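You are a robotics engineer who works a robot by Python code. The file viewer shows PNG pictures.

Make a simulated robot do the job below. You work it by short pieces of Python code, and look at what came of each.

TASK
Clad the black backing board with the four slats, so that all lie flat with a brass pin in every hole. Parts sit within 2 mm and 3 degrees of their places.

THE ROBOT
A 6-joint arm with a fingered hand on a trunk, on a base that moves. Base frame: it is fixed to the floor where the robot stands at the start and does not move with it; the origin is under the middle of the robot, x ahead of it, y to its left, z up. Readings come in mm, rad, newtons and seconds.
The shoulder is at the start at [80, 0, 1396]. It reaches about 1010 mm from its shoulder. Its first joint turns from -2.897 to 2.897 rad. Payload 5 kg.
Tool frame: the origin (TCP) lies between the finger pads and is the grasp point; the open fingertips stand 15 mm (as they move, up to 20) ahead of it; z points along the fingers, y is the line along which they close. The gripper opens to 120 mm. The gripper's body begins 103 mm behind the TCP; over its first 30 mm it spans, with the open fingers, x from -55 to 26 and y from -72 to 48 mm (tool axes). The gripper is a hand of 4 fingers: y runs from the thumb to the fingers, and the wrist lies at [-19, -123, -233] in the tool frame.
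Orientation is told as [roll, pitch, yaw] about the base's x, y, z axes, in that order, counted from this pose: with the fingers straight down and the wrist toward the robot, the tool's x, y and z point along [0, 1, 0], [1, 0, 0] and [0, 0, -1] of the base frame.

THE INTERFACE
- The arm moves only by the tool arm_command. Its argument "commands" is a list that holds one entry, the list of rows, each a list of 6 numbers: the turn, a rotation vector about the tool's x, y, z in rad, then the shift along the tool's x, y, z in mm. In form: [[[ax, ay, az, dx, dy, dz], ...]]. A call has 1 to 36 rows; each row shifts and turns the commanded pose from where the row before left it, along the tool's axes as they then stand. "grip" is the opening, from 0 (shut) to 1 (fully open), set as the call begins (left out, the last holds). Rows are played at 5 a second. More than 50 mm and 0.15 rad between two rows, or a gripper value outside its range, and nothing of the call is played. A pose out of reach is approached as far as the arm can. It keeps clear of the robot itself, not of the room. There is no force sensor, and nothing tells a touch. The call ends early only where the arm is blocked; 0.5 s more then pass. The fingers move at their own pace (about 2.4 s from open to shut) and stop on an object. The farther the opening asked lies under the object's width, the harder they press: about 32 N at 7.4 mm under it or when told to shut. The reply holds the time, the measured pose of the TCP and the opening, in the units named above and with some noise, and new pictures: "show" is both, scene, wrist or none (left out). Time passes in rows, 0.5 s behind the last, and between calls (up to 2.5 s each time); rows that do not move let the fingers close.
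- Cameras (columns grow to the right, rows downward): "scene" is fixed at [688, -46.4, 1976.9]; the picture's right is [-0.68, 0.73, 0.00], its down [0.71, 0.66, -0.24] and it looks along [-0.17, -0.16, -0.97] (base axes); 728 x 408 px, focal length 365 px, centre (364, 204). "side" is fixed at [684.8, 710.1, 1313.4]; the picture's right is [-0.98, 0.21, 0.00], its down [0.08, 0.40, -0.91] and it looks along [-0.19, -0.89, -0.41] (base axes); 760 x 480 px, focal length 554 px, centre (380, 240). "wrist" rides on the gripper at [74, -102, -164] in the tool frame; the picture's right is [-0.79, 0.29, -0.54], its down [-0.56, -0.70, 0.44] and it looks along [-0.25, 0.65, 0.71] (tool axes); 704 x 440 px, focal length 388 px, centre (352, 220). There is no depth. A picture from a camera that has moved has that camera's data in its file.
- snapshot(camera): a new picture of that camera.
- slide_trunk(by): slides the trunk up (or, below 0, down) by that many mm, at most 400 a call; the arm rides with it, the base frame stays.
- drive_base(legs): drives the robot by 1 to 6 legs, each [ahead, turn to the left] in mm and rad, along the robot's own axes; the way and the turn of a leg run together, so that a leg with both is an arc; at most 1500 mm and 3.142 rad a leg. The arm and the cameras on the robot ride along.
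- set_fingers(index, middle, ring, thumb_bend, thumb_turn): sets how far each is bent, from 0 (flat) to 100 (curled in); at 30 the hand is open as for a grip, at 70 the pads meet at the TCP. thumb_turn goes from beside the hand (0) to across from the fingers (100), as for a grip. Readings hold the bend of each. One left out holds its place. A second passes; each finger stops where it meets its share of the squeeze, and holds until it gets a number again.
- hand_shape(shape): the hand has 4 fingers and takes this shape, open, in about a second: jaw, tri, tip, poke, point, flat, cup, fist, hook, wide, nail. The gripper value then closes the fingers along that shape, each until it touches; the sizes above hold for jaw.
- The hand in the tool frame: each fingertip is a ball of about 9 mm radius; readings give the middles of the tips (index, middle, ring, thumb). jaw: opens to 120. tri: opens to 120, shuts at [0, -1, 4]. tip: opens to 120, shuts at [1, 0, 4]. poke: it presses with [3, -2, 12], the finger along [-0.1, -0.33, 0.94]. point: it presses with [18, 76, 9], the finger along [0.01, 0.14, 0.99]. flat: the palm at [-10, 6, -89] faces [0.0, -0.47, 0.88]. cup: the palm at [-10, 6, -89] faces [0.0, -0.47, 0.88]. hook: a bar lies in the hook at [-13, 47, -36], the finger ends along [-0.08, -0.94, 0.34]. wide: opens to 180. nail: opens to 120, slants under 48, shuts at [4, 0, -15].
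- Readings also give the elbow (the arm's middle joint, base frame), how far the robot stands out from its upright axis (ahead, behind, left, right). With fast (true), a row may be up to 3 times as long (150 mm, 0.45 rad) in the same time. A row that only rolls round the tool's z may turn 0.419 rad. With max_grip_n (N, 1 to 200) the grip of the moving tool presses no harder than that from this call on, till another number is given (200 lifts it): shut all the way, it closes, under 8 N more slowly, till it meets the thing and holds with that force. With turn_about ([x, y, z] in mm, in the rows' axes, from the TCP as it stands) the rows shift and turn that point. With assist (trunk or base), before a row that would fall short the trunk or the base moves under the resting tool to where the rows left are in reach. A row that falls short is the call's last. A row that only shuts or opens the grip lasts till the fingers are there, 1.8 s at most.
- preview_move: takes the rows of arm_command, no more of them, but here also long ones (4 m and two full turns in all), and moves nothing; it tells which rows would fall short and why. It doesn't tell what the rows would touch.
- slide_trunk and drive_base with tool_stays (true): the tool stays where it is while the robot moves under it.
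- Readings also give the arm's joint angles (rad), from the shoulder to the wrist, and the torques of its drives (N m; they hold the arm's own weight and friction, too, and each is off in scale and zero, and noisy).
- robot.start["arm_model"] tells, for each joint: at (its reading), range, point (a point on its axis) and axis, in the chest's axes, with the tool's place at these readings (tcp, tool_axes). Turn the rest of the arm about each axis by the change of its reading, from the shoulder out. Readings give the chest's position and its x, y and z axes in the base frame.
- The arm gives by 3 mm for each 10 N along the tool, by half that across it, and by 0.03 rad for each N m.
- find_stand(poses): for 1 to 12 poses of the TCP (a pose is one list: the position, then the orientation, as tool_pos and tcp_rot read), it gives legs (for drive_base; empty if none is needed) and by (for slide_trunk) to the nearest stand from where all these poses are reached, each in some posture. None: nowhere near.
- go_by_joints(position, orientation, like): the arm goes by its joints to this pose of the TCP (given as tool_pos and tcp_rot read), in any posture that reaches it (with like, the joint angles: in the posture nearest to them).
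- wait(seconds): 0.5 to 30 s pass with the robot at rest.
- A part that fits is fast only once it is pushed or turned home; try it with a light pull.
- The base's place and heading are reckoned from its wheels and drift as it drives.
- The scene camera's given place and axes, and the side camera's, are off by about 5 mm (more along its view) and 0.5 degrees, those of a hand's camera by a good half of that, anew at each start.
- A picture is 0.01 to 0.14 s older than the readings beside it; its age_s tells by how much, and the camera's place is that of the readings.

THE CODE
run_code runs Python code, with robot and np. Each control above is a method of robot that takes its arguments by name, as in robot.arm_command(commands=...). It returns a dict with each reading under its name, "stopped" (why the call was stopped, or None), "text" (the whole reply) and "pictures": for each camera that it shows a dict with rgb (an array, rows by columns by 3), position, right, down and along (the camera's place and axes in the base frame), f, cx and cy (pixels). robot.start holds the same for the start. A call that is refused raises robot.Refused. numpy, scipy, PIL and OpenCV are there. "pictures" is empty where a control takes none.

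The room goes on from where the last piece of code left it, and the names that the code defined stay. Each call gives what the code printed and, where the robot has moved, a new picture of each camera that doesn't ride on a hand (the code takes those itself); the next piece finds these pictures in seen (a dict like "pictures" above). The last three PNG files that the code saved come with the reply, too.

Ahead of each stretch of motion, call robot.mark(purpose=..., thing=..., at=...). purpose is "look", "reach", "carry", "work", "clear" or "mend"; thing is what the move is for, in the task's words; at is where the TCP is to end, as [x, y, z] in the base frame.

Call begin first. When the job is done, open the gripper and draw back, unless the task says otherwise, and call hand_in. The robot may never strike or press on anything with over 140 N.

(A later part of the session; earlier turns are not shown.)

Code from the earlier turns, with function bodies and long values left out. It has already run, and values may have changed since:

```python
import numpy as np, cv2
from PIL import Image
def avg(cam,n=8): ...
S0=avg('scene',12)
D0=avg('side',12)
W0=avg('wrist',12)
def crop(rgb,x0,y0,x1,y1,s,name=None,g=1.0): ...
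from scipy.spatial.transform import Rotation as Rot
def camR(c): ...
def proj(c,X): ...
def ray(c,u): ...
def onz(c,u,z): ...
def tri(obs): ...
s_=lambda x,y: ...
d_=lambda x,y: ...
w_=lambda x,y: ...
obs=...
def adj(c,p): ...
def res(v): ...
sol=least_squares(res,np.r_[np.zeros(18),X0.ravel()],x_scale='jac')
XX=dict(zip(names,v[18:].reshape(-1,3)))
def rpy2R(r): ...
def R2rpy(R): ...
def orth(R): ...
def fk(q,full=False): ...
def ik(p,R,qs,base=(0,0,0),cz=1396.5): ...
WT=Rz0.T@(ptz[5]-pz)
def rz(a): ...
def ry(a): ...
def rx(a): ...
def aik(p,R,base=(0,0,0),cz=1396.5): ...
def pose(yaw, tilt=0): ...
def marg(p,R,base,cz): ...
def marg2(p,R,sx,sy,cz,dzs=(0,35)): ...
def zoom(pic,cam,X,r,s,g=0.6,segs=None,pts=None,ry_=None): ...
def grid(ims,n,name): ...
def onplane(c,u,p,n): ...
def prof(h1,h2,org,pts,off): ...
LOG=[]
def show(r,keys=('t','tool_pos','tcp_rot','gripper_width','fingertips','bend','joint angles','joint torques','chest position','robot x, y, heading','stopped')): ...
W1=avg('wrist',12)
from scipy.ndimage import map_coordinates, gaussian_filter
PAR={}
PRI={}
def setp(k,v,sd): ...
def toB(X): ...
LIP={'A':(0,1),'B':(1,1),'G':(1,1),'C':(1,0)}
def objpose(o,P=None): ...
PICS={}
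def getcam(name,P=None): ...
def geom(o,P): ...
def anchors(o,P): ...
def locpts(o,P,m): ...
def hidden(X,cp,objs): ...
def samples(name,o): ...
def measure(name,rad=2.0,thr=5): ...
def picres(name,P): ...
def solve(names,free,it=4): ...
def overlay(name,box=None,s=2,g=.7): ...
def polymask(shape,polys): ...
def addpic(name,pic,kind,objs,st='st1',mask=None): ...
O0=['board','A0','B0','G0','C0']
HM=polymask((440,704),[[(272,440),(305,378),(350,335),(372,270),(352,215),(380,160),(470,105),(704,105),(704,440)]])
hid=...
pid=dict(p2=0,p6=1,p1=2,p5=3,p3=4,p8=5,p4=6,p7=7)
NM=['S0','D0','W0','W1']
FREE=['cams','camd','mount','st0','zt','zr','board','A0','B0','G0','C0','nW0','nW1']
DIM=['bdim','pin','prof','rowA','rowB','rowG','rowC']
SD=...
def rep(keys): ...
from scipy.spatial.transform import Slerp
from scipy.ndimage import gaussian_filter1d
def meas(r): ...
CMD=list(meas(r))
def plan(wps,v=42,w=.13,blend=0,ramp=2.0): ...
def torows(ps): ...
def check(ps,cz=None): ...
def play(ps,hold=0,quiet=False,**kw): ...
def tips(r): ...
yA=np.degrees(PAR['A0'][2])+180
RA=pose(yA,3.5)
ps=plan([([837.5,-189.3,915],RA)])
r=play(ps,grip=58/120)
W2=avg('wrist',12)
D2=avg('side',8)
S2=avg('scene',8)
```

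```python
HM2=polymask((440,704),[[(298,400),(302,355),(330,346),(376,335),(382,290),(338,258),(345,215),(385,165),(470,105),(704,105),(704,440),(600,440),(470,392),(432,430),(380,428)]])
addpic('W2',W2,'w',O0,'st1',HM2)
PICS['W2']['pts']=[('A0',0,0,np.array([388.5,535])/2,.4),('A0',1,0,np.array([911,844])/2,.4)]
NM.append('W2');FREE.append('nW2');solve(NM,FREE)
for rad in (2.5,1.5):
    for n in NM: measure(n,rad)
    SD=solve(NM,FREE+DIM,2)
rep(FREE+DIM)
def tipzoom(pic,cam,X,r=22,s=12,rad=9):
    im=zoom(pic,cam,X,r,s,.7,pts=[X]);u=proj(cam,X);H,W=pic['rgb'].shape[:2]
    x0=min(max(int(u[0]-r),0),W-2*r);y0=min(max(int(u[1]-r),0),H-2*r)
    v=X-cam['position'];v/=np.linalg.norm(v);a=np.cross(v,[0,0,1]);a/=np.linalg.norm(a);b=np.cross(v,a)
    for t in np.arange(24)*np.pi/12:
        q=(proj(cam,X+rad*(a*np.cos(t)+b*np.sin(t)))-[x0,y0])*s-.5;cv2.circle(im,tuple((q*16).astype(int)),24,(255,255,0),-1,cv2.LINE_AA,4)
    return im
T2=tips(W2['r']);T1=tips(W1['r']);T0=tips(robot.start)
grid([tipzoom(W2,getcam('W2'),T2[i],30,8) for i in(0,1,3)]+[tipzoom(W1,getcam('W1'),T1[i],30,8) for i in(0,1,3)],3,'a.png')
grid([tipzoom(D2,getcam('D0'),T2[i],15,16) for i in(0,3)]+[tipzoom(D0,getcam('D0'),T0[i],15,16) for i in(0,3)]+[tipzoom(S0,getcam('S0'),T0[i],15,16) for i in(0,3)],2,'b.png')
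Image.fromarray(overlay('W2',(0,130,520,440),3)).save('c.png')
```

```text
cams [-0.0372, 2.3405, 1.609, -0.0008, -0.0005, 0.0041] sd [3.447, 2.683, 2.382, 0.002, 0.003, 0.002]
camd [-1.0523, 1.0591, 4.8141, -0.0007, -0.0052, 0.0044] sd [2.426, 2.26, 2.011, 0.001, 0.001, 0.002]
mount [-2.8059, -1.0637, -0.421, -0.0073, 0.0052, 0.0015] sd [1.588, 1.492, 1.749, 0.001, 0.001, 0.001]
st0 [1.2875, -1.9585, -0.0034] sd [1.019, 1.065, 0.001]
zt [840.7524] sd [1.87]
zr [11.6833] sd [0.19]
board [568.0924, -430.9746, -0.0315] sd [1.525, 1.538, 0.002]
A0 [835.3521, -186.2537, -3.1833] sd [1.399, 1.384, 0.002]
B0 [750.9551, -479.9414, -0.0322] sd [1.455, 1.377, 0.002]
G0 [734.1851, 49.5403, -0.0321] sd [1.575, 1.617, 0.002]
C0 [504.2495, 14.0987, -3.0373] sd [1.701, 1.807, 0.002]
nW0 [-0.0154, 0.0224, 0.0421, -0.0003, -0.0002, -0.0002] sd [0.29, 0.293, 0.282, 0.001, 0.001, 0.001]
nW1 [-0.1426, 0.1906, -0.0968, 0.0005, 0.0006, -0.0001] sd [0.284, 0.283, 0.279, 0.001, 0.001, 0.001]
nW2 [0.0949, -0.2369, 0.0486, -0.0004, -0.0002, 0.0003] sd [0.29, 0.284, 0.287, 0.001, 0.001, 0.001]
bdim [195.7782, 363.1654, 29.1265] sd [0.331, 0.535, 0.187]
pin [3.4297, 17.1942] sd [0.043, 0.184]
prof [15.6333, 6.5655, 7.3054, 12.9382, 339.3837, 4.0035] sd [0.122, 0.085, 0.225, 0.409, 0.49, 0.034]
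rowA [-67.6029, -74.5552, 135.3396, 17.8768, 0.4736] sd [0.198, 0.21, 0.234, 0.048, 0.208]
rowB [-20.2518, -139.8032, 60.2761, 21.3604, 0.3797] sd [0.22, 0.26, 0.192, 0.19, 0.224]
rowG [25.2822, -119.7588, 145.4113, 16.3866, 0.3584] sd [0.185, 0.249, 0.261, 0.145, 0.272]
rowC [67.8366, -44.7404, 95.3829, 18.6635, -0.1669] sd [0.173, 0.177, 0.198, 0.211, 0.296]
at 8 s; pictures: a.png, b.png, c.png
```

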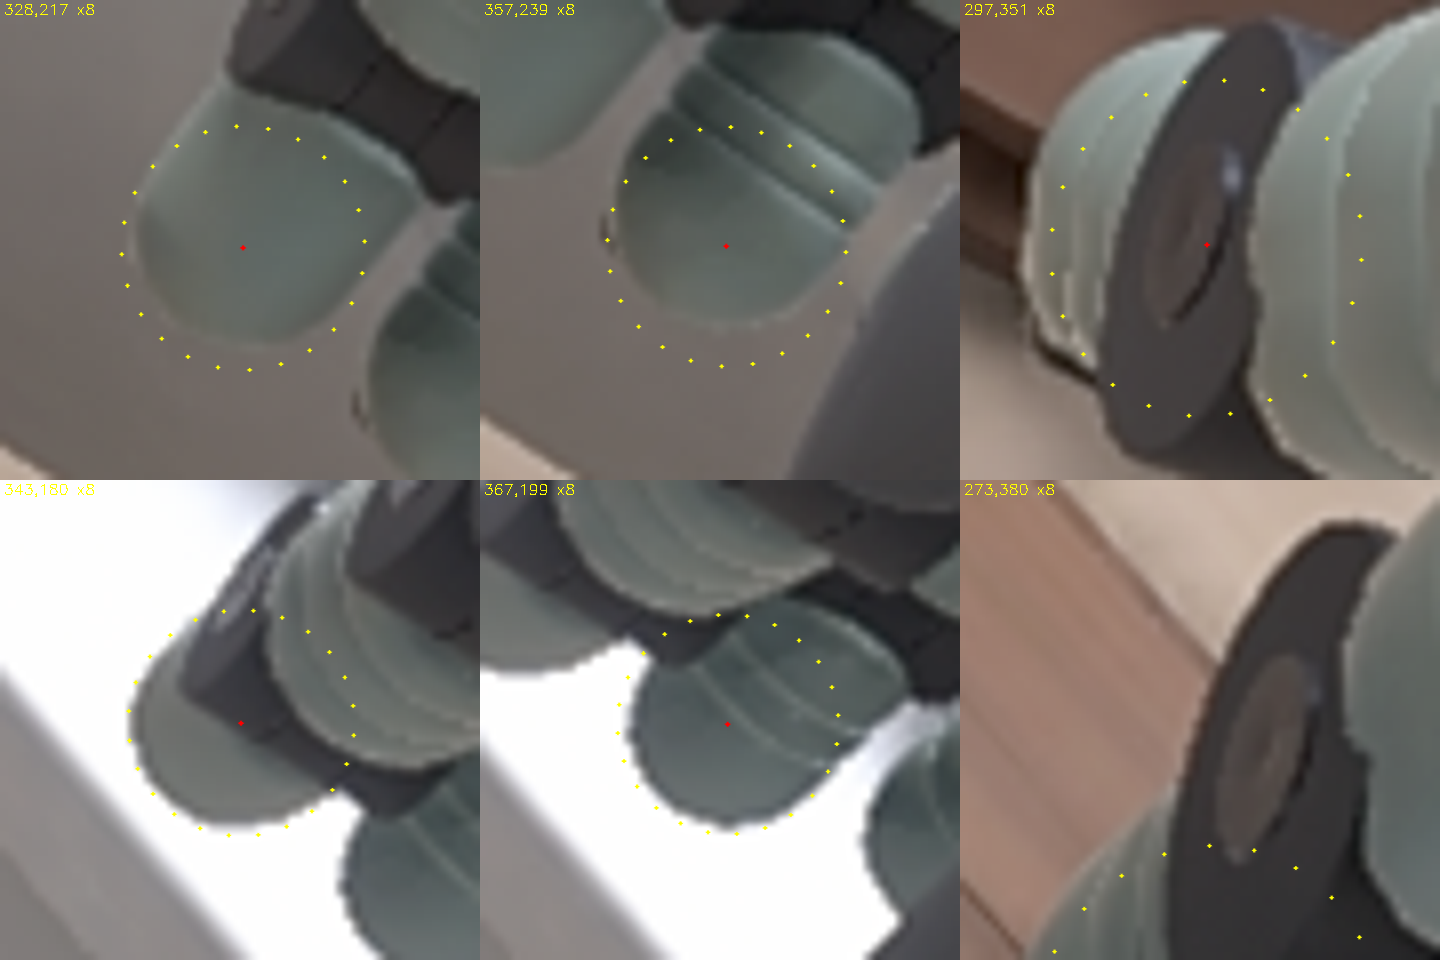

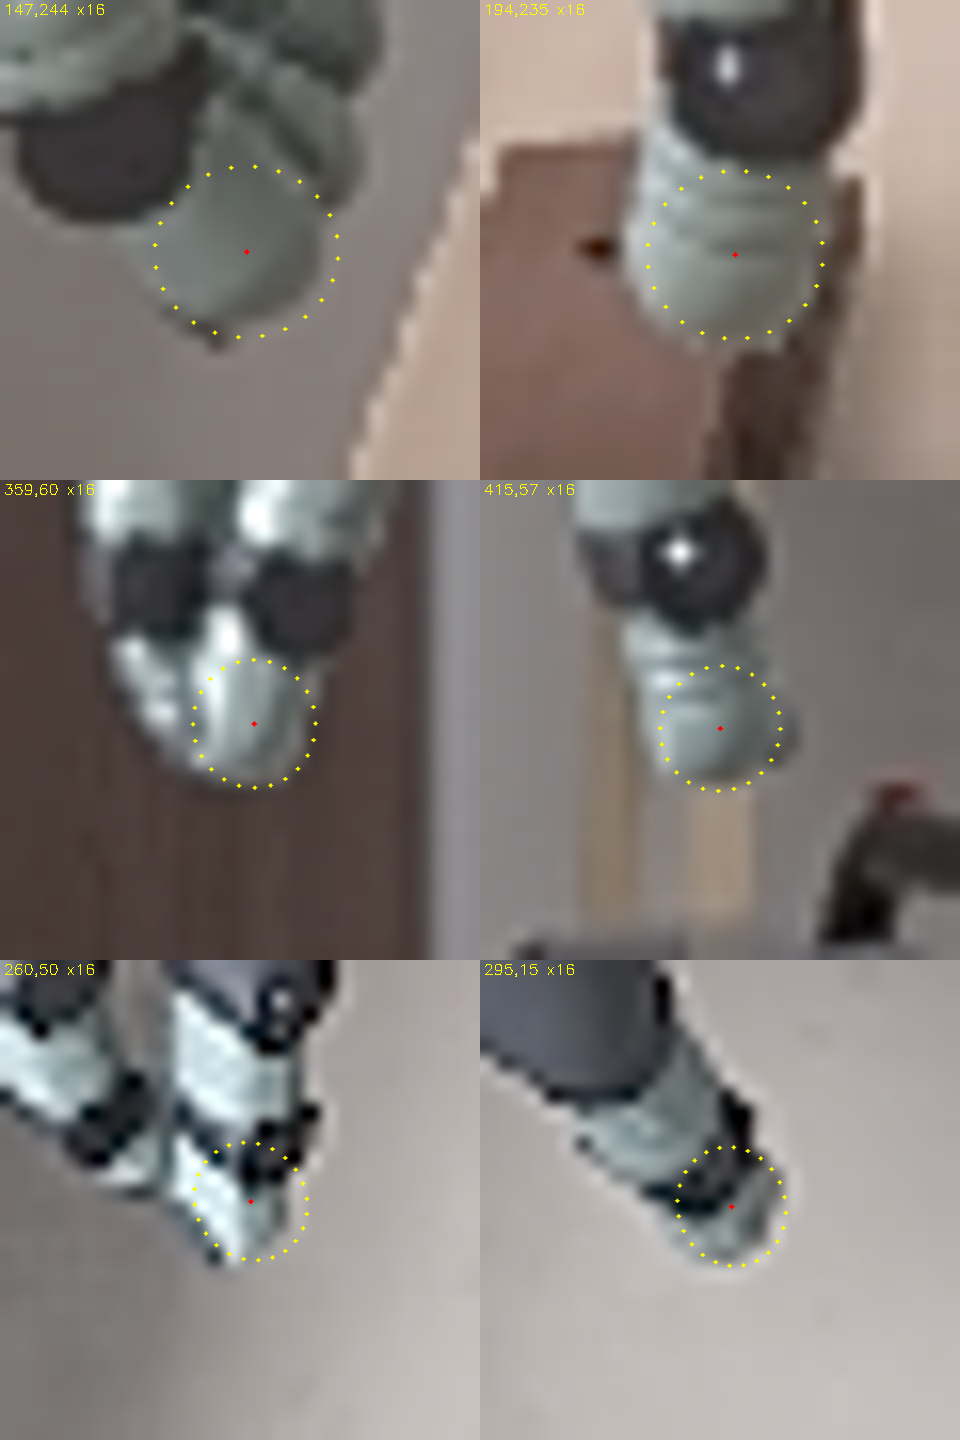

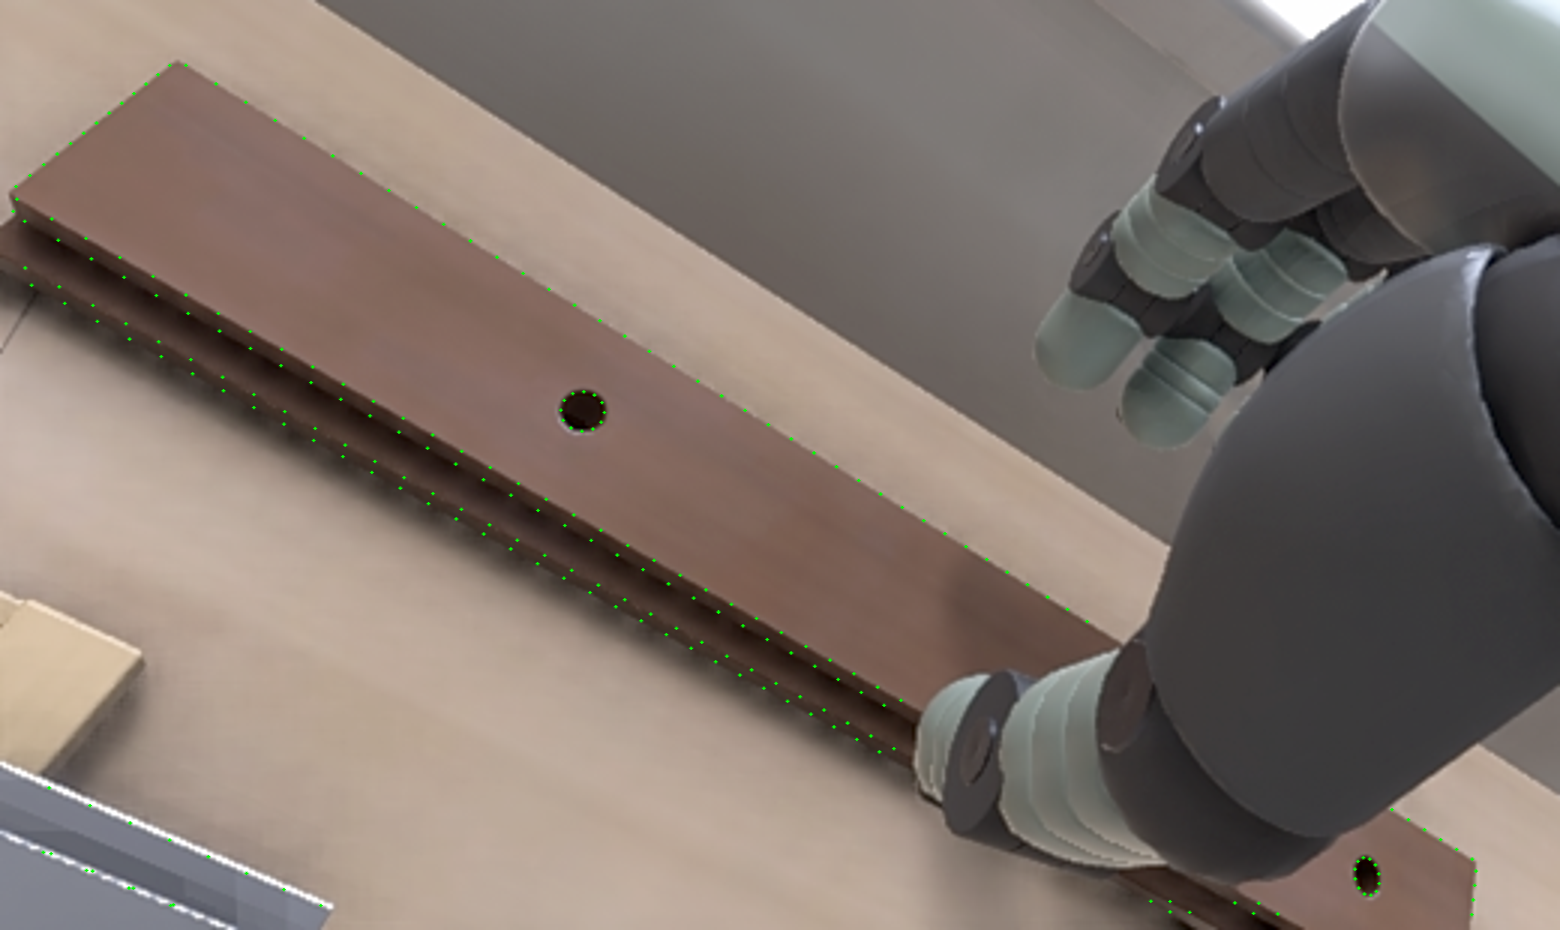

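```python
sn=robot.snapshot(camera='wrist');print(sn['text'],sn['taken'])
W2b=avg('wrist',12);D2b=avg('side',8)
for p in (W2,W2b): print({a:(np.round(b,4).tolist()) for a,b in p.items() if a not in('rgb','fl','r')})
print(abs(W2b['fl']-W2['fl']).mean(),abs(D2b['fl']-D2['fl']).max())
grid([tipzoom(W2,getcam('W2'),T2[i],30,8) for i in(0,1,3)]+[tipzoom(W2b,getcam('W2'),T2[i],30,8) for i in(0,1,3)],3,'a.png')
for p,r in((W0,robot.start),(W1,W1['r']),(W2,W2['r']),(W2b,W2['r'])):
    t,R=meas(r);print(R.T@(p['position']-t),np.round(orth(camR(p))@R,4).ravel().tolist())
print(robot.preview_move(commands=[[[0,0,0,0,0,0]]]))
```

```text
taken 
{'position': [750.2, -112.1, 1085.8], 'right': [0.2833, -0.8032, 0.5241], 'down': [-0.7528, -0.5248, -0.3974], 'along': [0.5942, -0.282, -0.7533], 'f': 388.2, 'cx': 352.0, 'cy': 220.0, 'age_s': 0.04, 'sd': 3.037899971008301}
{'position': [750.2, -112.1, 1085.8], 'right': [0.2833, -0.8032, 0.5241], 'down': [-0.7528, -0.5248, -0.3974], 'along': [0.5942, -0.282, -0.7533], 'f': 388.2, 'cx': 352.0, 'cy': 220.0, 'age_s': 0.04, 'sd': 4.6346001625061035}
0.8618378 2.0
[  72.93 -102.1  -165.27] [-0.7895, 0.2889, -0.5415, -0.5597, -0.7008, 0.4422, -0.2517, 0.6522, 0.715]
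[  72.96 -102.14 -163.9 ] [-0.7892, 0.2861, -0.5434, -0.5592, -0.7004, 0.4435, -0.2537, 0.6539, 0.7128]
[  73.49 -101.74 -165.43] [-0.7906, 0.2881, -0.5403, -0.5583, -0.7017, 0.4426, -0.2516, 0.6516, 0.7156]
[  73.49 -101.74 -165.43] [-0.7906, 0.2881, -0.5403, -0.5583, -0.7017, 0.4426, -0.2516, 0.6516, 0.7156]
{'stopped': None, 'text': 'every row is in reach\nfingertips at the last pose, as now bent (base frame): [[876.0, -182.0, 908.0], [875.0, -204.0, 908.0], [875.0, -226.0, 913.0], [798.0, -187.0, 914.0]]', 'every row is in reach': '', 'fingertips at the last pose, as now bent (base frame)': [[876.0, -182.0, 908.0], [875.0, -204.0, 908.0], [875.0, -226.0, 913.0], [798.0, -187.0, 914.0]], 'pictures': {}}
at 8 s; pictures: scene, side, a.png
```

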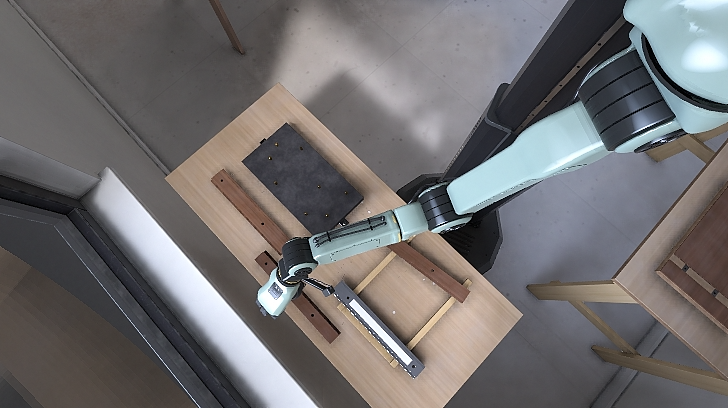

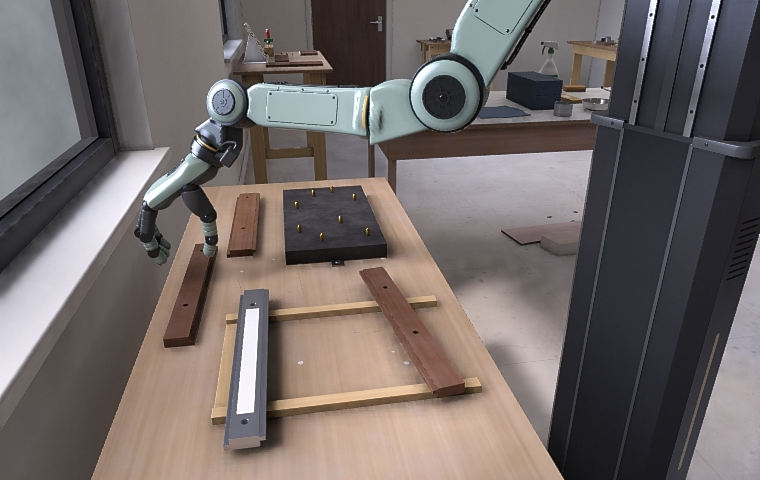

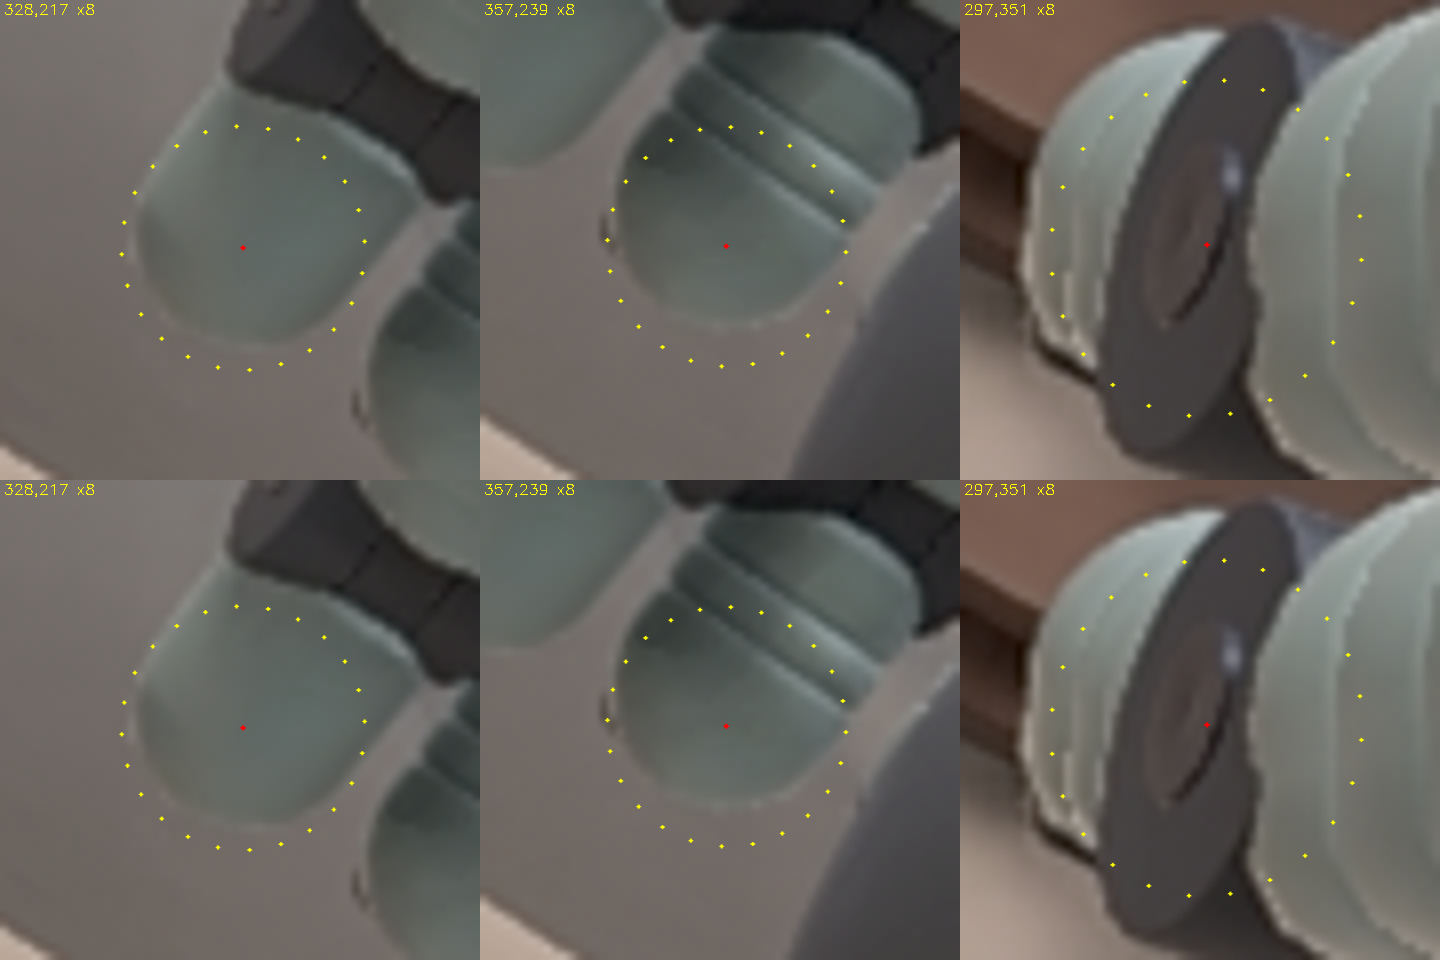

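```python
MS=[]
def addms(p,r):
    global MT,MR
    t,R=meas(r);MS.append((R.T@(p['position']-t),orth(camR(p))@R))
    MT=np.clip(np.mean([m[0] for m in MS],0),[73.5,-102.5,-164.5],[74.5,-101.5,-163.5]);MR=orth(np.mean([m[1] for m in MS],0))
for p,r in((W0,robot.start),(W1,W1['r']),(W2,W2['r'])): addms(p,r)
def toolpose(p):
    R=orth(camR(p)).T@MR;return p['position']-R@MT,R
def stf(st,X,P):
    s=P[st];c0=np.array([600,-300,0.]);return (X-c0)@rz(s[2]).T+c0+[s[0],s[1],0]
setp('rtip',[8.7,10.5],.3)
def addtip(name,wp,ft,i,a0,a1,st='st1',rad=4,sd=.4):
    p=PICS[name];t,R=toolpose(wp);Xr=t+R@np.array(ft[i]);X=stf(st,Xr,PAR);c=getcam(name);rr=PAR['rtip'][int(i==3)]
    if 'g' not in p: p['g']=gaussian_filter(p['pic']['fl'],(.5,.5,0))
    u=proj(c,X);rp=rr*c['f']/np.linalg.norm(X-c['position']);U=[]
    for a in np.radians(np.linspace(a0,a1,9)):
        n=np.array([np.cos(a),np.sin(a)]);s=rp+np.arange(-rad,rad+.01,.1)
        f=lambda ds:np.stack([map_coordinates(p['g'][...,ch],(u+(s+ds)[:,None]*n-.5).T[::-1],order=1) for ch in range(3)],-1)
        U.append(u+s[np.linalg.norm(f(.6)-f(-.6),axis=1).argmax()]*n)
    p.setdefault('tips',[]).append((Xr,st,int(i==3),np.array(U),sd))
_picres=picres
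def picres(name,P):
    r=[_picres(name,P)]
    if PICS[name].get('tips'):
        c=getcam(name,P)
        for Xr,st,k,U,sd in PICS[name]['tips']:
            v=stf(st,Xr,P)-c['position'];r.append(np.array([np.linalg.norm(np.cross(ray(c,u),v))-P['rtip'][k] for u in U])/sd)
    return np.concatenate(r)
addpic('D2',D2,'d',[])
for n,wp,ft in(('W1',W1,W1['r']['fingertips']),('W2',W2,W2['r']['fingertips'])):
    addtip(n,wp,ft,0,60,190,rad=5,sd=.5);addtip(n,wp,ft,1,50,165,rad=5,sd=.5)
addtip('D2',W2,W2['r']['fingertips'],0,0,75,rad=2,sd=.7);addtip('D2',W2,W2['r']['fingertips'],3,85,185,rad=2.5,sd=.6)
NM.append('D2');DIM.append('rtip')
for n in NM: measure(n,1.5)
SD=solve(NM,FREE+DIM,3);rep(FREE+DIM)
for n in('W1','W2','D2'): print(n,picres(n,PAR)[-18:])
t,R=toolpose(W2);print(t,R2rpy(R)*57.3,CMD[0],R2rpy(CMD[1])*57.3);T2=np.array(W2['r']['fingertips'])@R.T+t
grid([tipzoom(W2,getcam('W2'),T2[i],30,8,PAR['rtip'][int(i==3)]) for i in(0,1,3)]+[tipzoom(D2,getcam('D0'),T2[i],15,16,PAR['rtip'][int(i==3)]) for i in(0,1,3)],3,'a.png')
```

```text
cams [-0.8358, 1.6225, 1.6273, -0.001, -0.0, 0.0065] sd [3.332, 2.42, 1.536, 0.002, 0.003, 0.002]
camd [-3.9877, 0.4033, 4.8301, -0.0006, -0.0049, 0.0067] sd [1.474, 1.3, 0.975, 0.001, 0.001, 0.001]
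mount [-2.2791, -0.1457, -0.7577, -0.0078, 0.0066, 0.0034] sd [0.35, 0.474, 0.725, 0.001, 0.001, 0.001]
st0 [1.9292, -3.0538, -0.0033] sd [0.863, 0.83, 0.001]
zt [840.5333] sd [0.424]
zr [11.7436] sd [0.189]
board [567.6471, -432.2138, -0.0291] sd [0.629, 0.517, 0.002]
A0 [834.3521, -186.7629, -3.1809] sd [0.329, 0.354, 0.002]
B0 [750.6929, -480.7926, -0.0297] sd [0.605, 0.388, 0.002]
G0 [732.6338, 48.8335, -0.03] sd [0.489, 0.694, 0.002]
C0 [502.7347, 12.7652, -3.0349] sd [0.657, 0.875, 0.002]
nW0 [0.0206, -0.0012, 0.0063, -0.0005, -0.0003, -0.0003] sd [0.289, 0.293, 0.282, 0.001, 0.001, 0.001]
nW1 [0.0625, -0.0006, -0.0982, 0.0005, 0.0005, 0.0001] sd [0.248, 0.247, 0.271, 0.001, 0.001, 0.001]
nW2 [-0.1344, -0.0014, 0.081, -0.0002, -0.0, 0.0003] sd [0.252, 0.245, 0.278, 0.001, 0.001, 0.001]
bdim [195.7841, 363.2702, 29.1944] sd [0.276, 0.432, 0.185]
pin [3.4336, 17.213] sd [0.043, 0.183]
prof [15.6192, 6.5562, 7.273, 12.9253, 339.4687, 4.0111] sd [0.121, 0.085, 0.224, 0.409, 0.376, 0.034]
rowA [-67.5976, -74.5535, 135.4115, 17.8798, 0.5085] sd [0.187, 0.19, 0.211, 0.044, 0.202]
rowB [-20.2488, -139.83, 60.2985, 21.3836, 0.4199] sd [0.219, 0.226, 0.188, 0.188, 0.22]
rowG [25.3038, -119.7783, 145.4559, 16.4027, 0.3782] sd [0.183, 0.223, 0.23, 0.141, 0.272]
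rowC [67.838, -44.7516, 95.4139, 18.6944, -0.1783] sd [0.16, 0.172, 0.18, 0.211, 0.296]
rtip [8.467, 10.4301] sd [0.209, 0.255]
W1 [ 0.39 -0.07 -0.5   0.01  0.57  0.71  0.96  1.23  1.55  0.39  0.14 -0.06  0.84  0.09  0.19 -0.14  0.03 -0.06]
W2 [ 0.68  0.43 -0.08 -0.51  0.22 -0.59 -0.11 -0.19 -0.67 -2.64 -3.45 -3.16 -3.21 -2.77 -2.8  -0.77 -0.89 -0.75]
D2 [ 0.21  0.21  0.44  0.67 -0.05  0.14 -0.41  0.18 -0.46  1.25 -8.19  1.49 -0.12 -0.04 -0.16 -1.79 -0.53 -0.17]
[ 838.17 -190.13  915.4 ] [-0.1   3.57 -2.71] [ 837.5 -189.3  915. ] [ 0.   3.5 -2.6]
at 8 s; pictures: a.png
```

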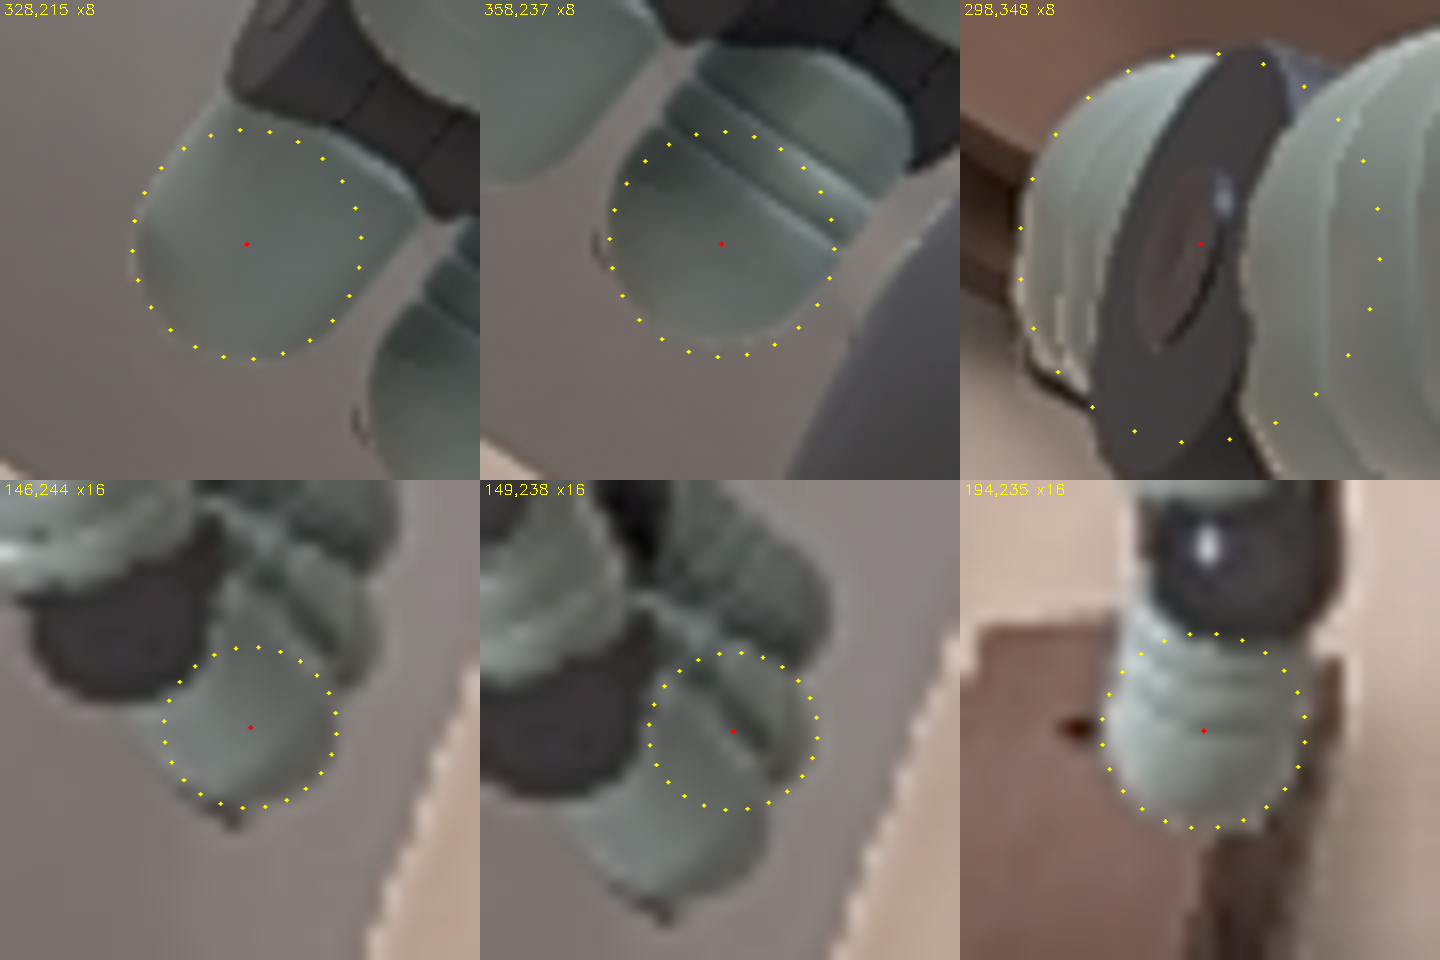

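```python
def sync(wp):
    t,R=toolpose(wp);CMD[0],CMD[1]=t,R
sync(W2)
zt=PAR['zt'][0];yA=np.degrees(PAR['A0'][2])+180;RA=pose(yA,4.0)
pA=np.array([*PAR['A0'][:2],zt+18.9])+rz(np.radians(yA))@[0,1.5,0]
robot.mark(purpose='reach',thing='first slat (dark, lower lip only)',at=pA.round(1).tolist())
ps=plan([(pA+[0,0,22],RA),(pA,RA)],v=[18,10],blend=.4);check(ps)
r=play(ps);print(tips(r)-[0,0,zt])
r=play([],hold=4,grip=0,max_grip_n=20);print(tips(r)-[pA[0],pA[1],zt])
W3=avg('wrist',12);W3['r']=r;D3=avg('side',8);addms(W3,r);print(toolpose(W3)[0]-pA)
Image.fromarray(W3['rgb']).resize((1408,880),Image.BICUBIC).save('a.png')
grid([zoom(D3,getcam('D0'),pA,50,10)],1,'b.png')
```

```text
rows 7 Dmax 695 qmin [ 0.8   0.39  0.    0.99  0.28 -1.05 -0.59] qmax [ 0.8   0.41  0.    1.18  0.31 -0.9  -0.53] step [0.   0.01 0.   0.05 0.01 0.04 0.02]
  t 9.6
  tool_pos [835.3, -183.5, 858.3]
  gripper_width 58.2
  fingertips [[8.2, 38.4, 4.9], [-14.9, 37.7, 5.2], [-35.4, 40.0, -0.2], [-0.6, -39.3, 3.4]]
  joint angles [0.794, 0.414, 0.0, 0.988, 0.319, -0.901, -0.593]
  joint torques [2.91, 23.43, 1.51, 9.19, 0.39, 0.86, -0.13]
  chest position [187.5, 27.7, 1552.0]
  stopped None
  err [ 0.89  1.76 -1.13] [ 0.28 -0.06  0.17] 
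[[ 873.55 -176.65   10.27]
 [ 871.99 -199.7     9.91]
 [ 873.91 -220.31   15.03]
 [ 795.86 -182.66   17.08]]
  t 11.7
  tool_pos [835.3, -183.6, 858.8]
  gripper_width 28.6
  fingertips [[7.5, 24.7, 5.2], [-15.5, 24.3, 5.0], [-35.8, 23.1, -0.1], [1.6, -25.4, 4.2]]
  joint angles [0.794, 0.412, 0.0, 0.99, 0.321, -0.901, -0.597]
  joint torques [3.25, 22.22, 1.88, 8.91, 0.39, 0.8, -0.06]
  chest position [187.3, 27.6, 1552.0]
  stopped None
  err [ 0.89  1.66 -0.63] [ 0.23 -0.05  0.29] 
[[ 25.42   8.35  11.41]
 [ 24.24 -14.62  11.54]
 [ 22.7  -34.9   16.63]
 [-24.67   4.15  15.83]]
[ 1.57  1.97 -1.03]
at 12 s; pictures: scene, side, a.png, b.png
```

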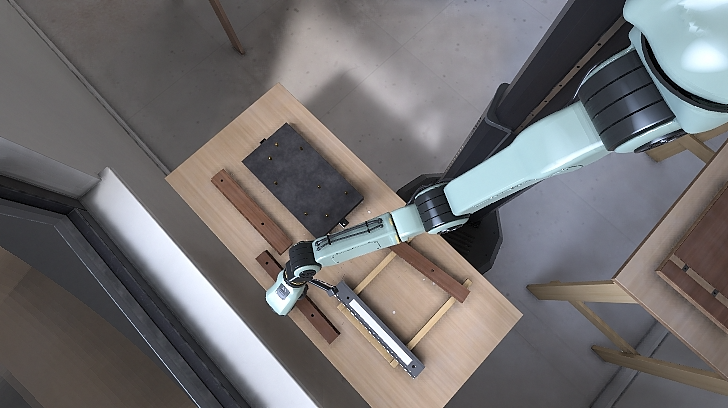

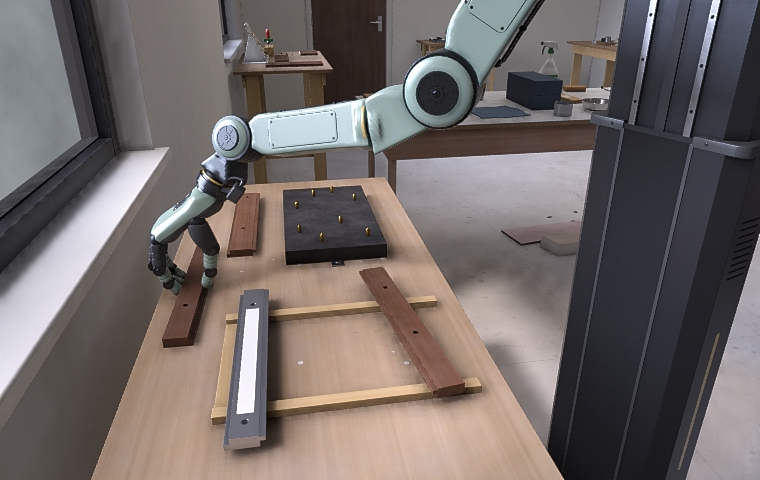

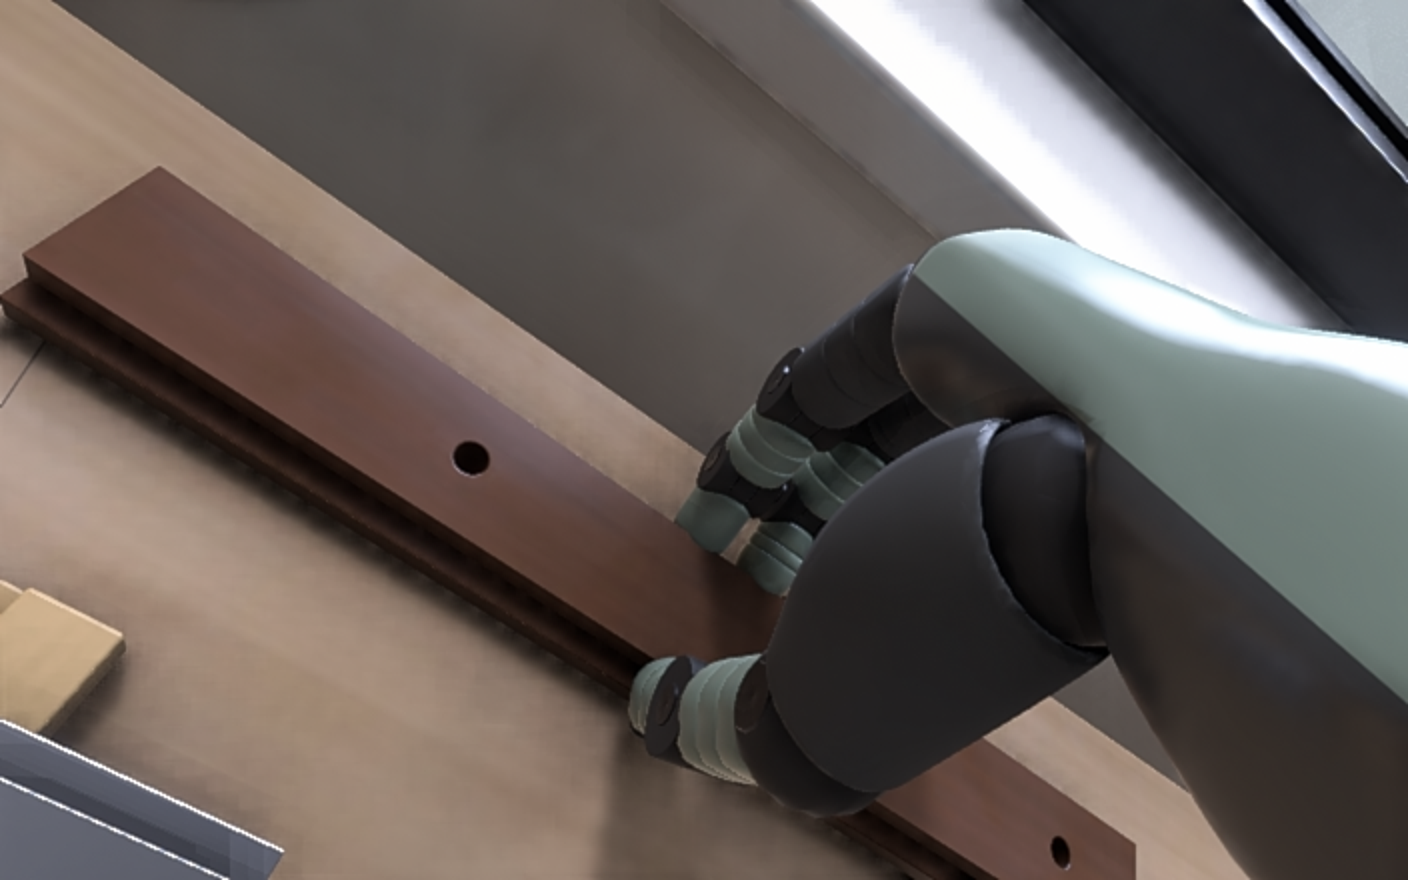

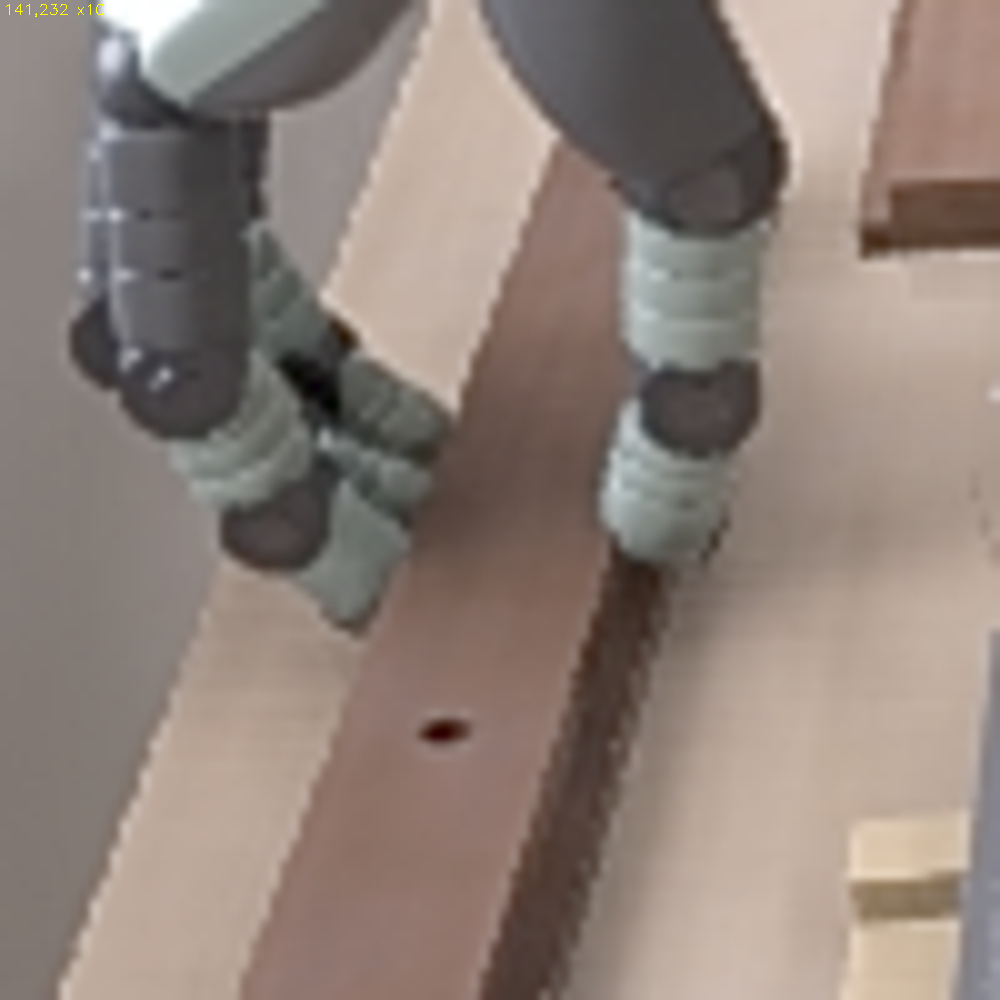

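```python
def armmask(cam,shape,r,wp):
    t,R=toolpose(wp);ft=np.array(r['fingertips']);L=lambda v:t+R@np.array(v,float)
    wr=L(WT);el=np.array(r['elbow']);ch=np.array(r['chest position']);sh=ch+80*np.array(r['chest axes'][0])
    caps=[(sh,el,75),(el,wr,62),(wr,L([-19,-60,-150]),48),(L([0,-50,-140]),L([0,30,-75]),36),(L([-32,-50,-140]),L([-32,30,-75]),36),(L([0,-80,-180]),L([74,-102,-164]),24),(L([0,-35,-105]),L([0,(ft[3][1]-55)/2,-50]),26),(L([0,(ft[3][1]-55)/2,-50]),L(ft[3]),15)]
    for f in ft[:3]:
        k=[f[0],45+f[1]*.45,-32];caps+=[(L([f[0],40,-75]),L(k),15),(L(k),L(f),13)]
    m=np.zeros(shape[:2],np.uint8)
    for a,b,rr in caps:
        for s in np.linspace(0,1,25):
            X=a+(b-a)*s;z=(X-cam['position'])@cam['along']
            if z>50: cv2.circle(m,tuple(proj(cam,X).round().astype(int).tolist()),int(rr*cam['f']/z*1.1+1),1,-1)
    return m>0
def wmask(r,wp):
    m=polymask((440,704),[[(378,335),(382,290),(372,230),(385,165),(470,105),(704,105),(704,440),(600,440),(475,385),(425,420),(375,410)]]).astype(np.uint8)
    t,R=toolpose(wp);c=adj(wp,np.zeros(6));ft=np.array(r['fingertips'])
    for i,f in enumerate(ft):
        u=proj(wp,t+R@f)+[1,-1];k=np.array([400,385.]) if i==3 else np.array([392+25*i,192+18*i.__index__()])
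        cv2.line(m,tuple(u.astype(int).tolist()),tuple(k.astype(int).tolist()),1,68 if i==3 else 46)
    return m>0
def shoot(tag,r,objs,st='st1'):
    W=avg('wrist',12);W['r']=r;addms(W,r);D=avg('side',6);S=avg('scene',6)
    addpic('W'+tag,W,'w',objs,st,wmask(r,W))
    addpic('D'+tag,D,'d',objs,st,armmask(getcam('D0'),D['rgb'].shape,r,W));addpic('S'+tag,S,'s',objs,st,armmask(getcam('S0'),S['rgb'].shape,r,W))
    return W
def hand(tag):
    p=PICS['W'+tag];t,R=toolpose(p['pic']);return stf(p['st'],t,PAR),rz(PAR[p['st']][2])@R
def setobj(o,t,R,sd=(3,3,3,.03,.06,.03)):
    e=Rot.from_matrix(R).as_euler('xyz');setp(o,np.r_[t,e],sd)
def rel(a,b): return a[1].T@(b[0]-a[0]),a[1].T@b[1]
def mul(a,b): return a[0]+a[1]@b[0],a[1]@b[1]
def inv(a): return -a[1].T@a[0],a[1].T
def fit(tag,free,rads=(5,3,1.5,1.5),cams='WDS'):
    ns=[c+tag for c in cams]
    for rad in rads:
        for n in ns: measure(n,rad if n[0]=='W' else max(1.2,rad/2.5))
        sd=solve(ns,free+['nW'+tag],2)
    for k in free: print(k,np.round(PAR[k][:3],2),np.degrees(PAR[k][3:]),'sd',sd[k][:3],np.degrees(sd[k][3:]))
    print([(n,len(picres(n,PAR)),float(np.median(abs(picres(n,PAR))).round(2)) if len(picres(n,PAR)) else 0) for n in ns])
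def views(tag,dbox=(150,130,410,370),sbox=(190,100,370,360)):
    Image.fromarray(overlay('W'+tag,(0,0,600,440),2)).save('a.png');grid([overlay('D'+tag,dbox,4),overlay('S'+tag,sbox,4)],2,'b.png')
HS=rel(toolpose(W3),objpose('A0'))
def target(k,dz=0):
    t,R=objpose('board');return t+R@[PAR['row'+k][0],0,dz],R
pt,Rt=mul(target('A',0),inv(HS));print(pt,np.degrees(R2rpy(Rt)))
robot.mark(purpose='carry',thing='first slat (dark) to the nearest pin row',at=pt.round(1).tolist())
ps=plan([(pA+[0,0,14],RA),(pA+[-3,-3,40],RA)],v=[8,16],blend=.4)
r=play(ps);W4=shoot('4',r,['board','A4','B0','G0','C0'])
setobj('A4',*mul(hand('4'),HS));fit('4',['A4']);views('4')
HS=rel(hand('4'),objpose('A4'));print(HS)
```

```text
[ 498.48 -433.74  887.6 ] [  0.28   3.9  178.67]
  t 13.2
  tool_pos [832.5, -185.6, 899.4]
  gripper_width 28.3
  fingertips [[7.2, 24.0, 5.8], [-14.3, 23.6, 5.2], [-35.8, 23.1, -0.1], [0.5, -25.2, 3.8]]
  joint angles [0.803, 0.379, 0.0, 1.164, 0.295, -1.037, -0.553]
  joint torques [3.18, 24.01, 1.92, 9.23, 0.44, 0.87, -0.07]
  chest position [187.7, 27.5, 1552.0]
  stopped None
  err [ 1.09  2.66 -0.03] [ 0.34 -0.17  0.17] 
A4 [ 829.04 -188.49  881.99] [ -0.    -3.31 177.37] sd [0.14 0.13 0.2 ] [0.07 0.35 0.06]
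[('W4', 81, 0.87), ('D4', 498, 0.28), ('S4', 124, 0.28)]
(array([-2.15, -1.01, 18.89]), array([[ 0.01, -1.  ,  0.  ],
       [-1.  , -0.01, -0.01],
       [ 0.01, -0.  , -1.  ]]))
at 13 s; pictures: scene, side, a.png
```

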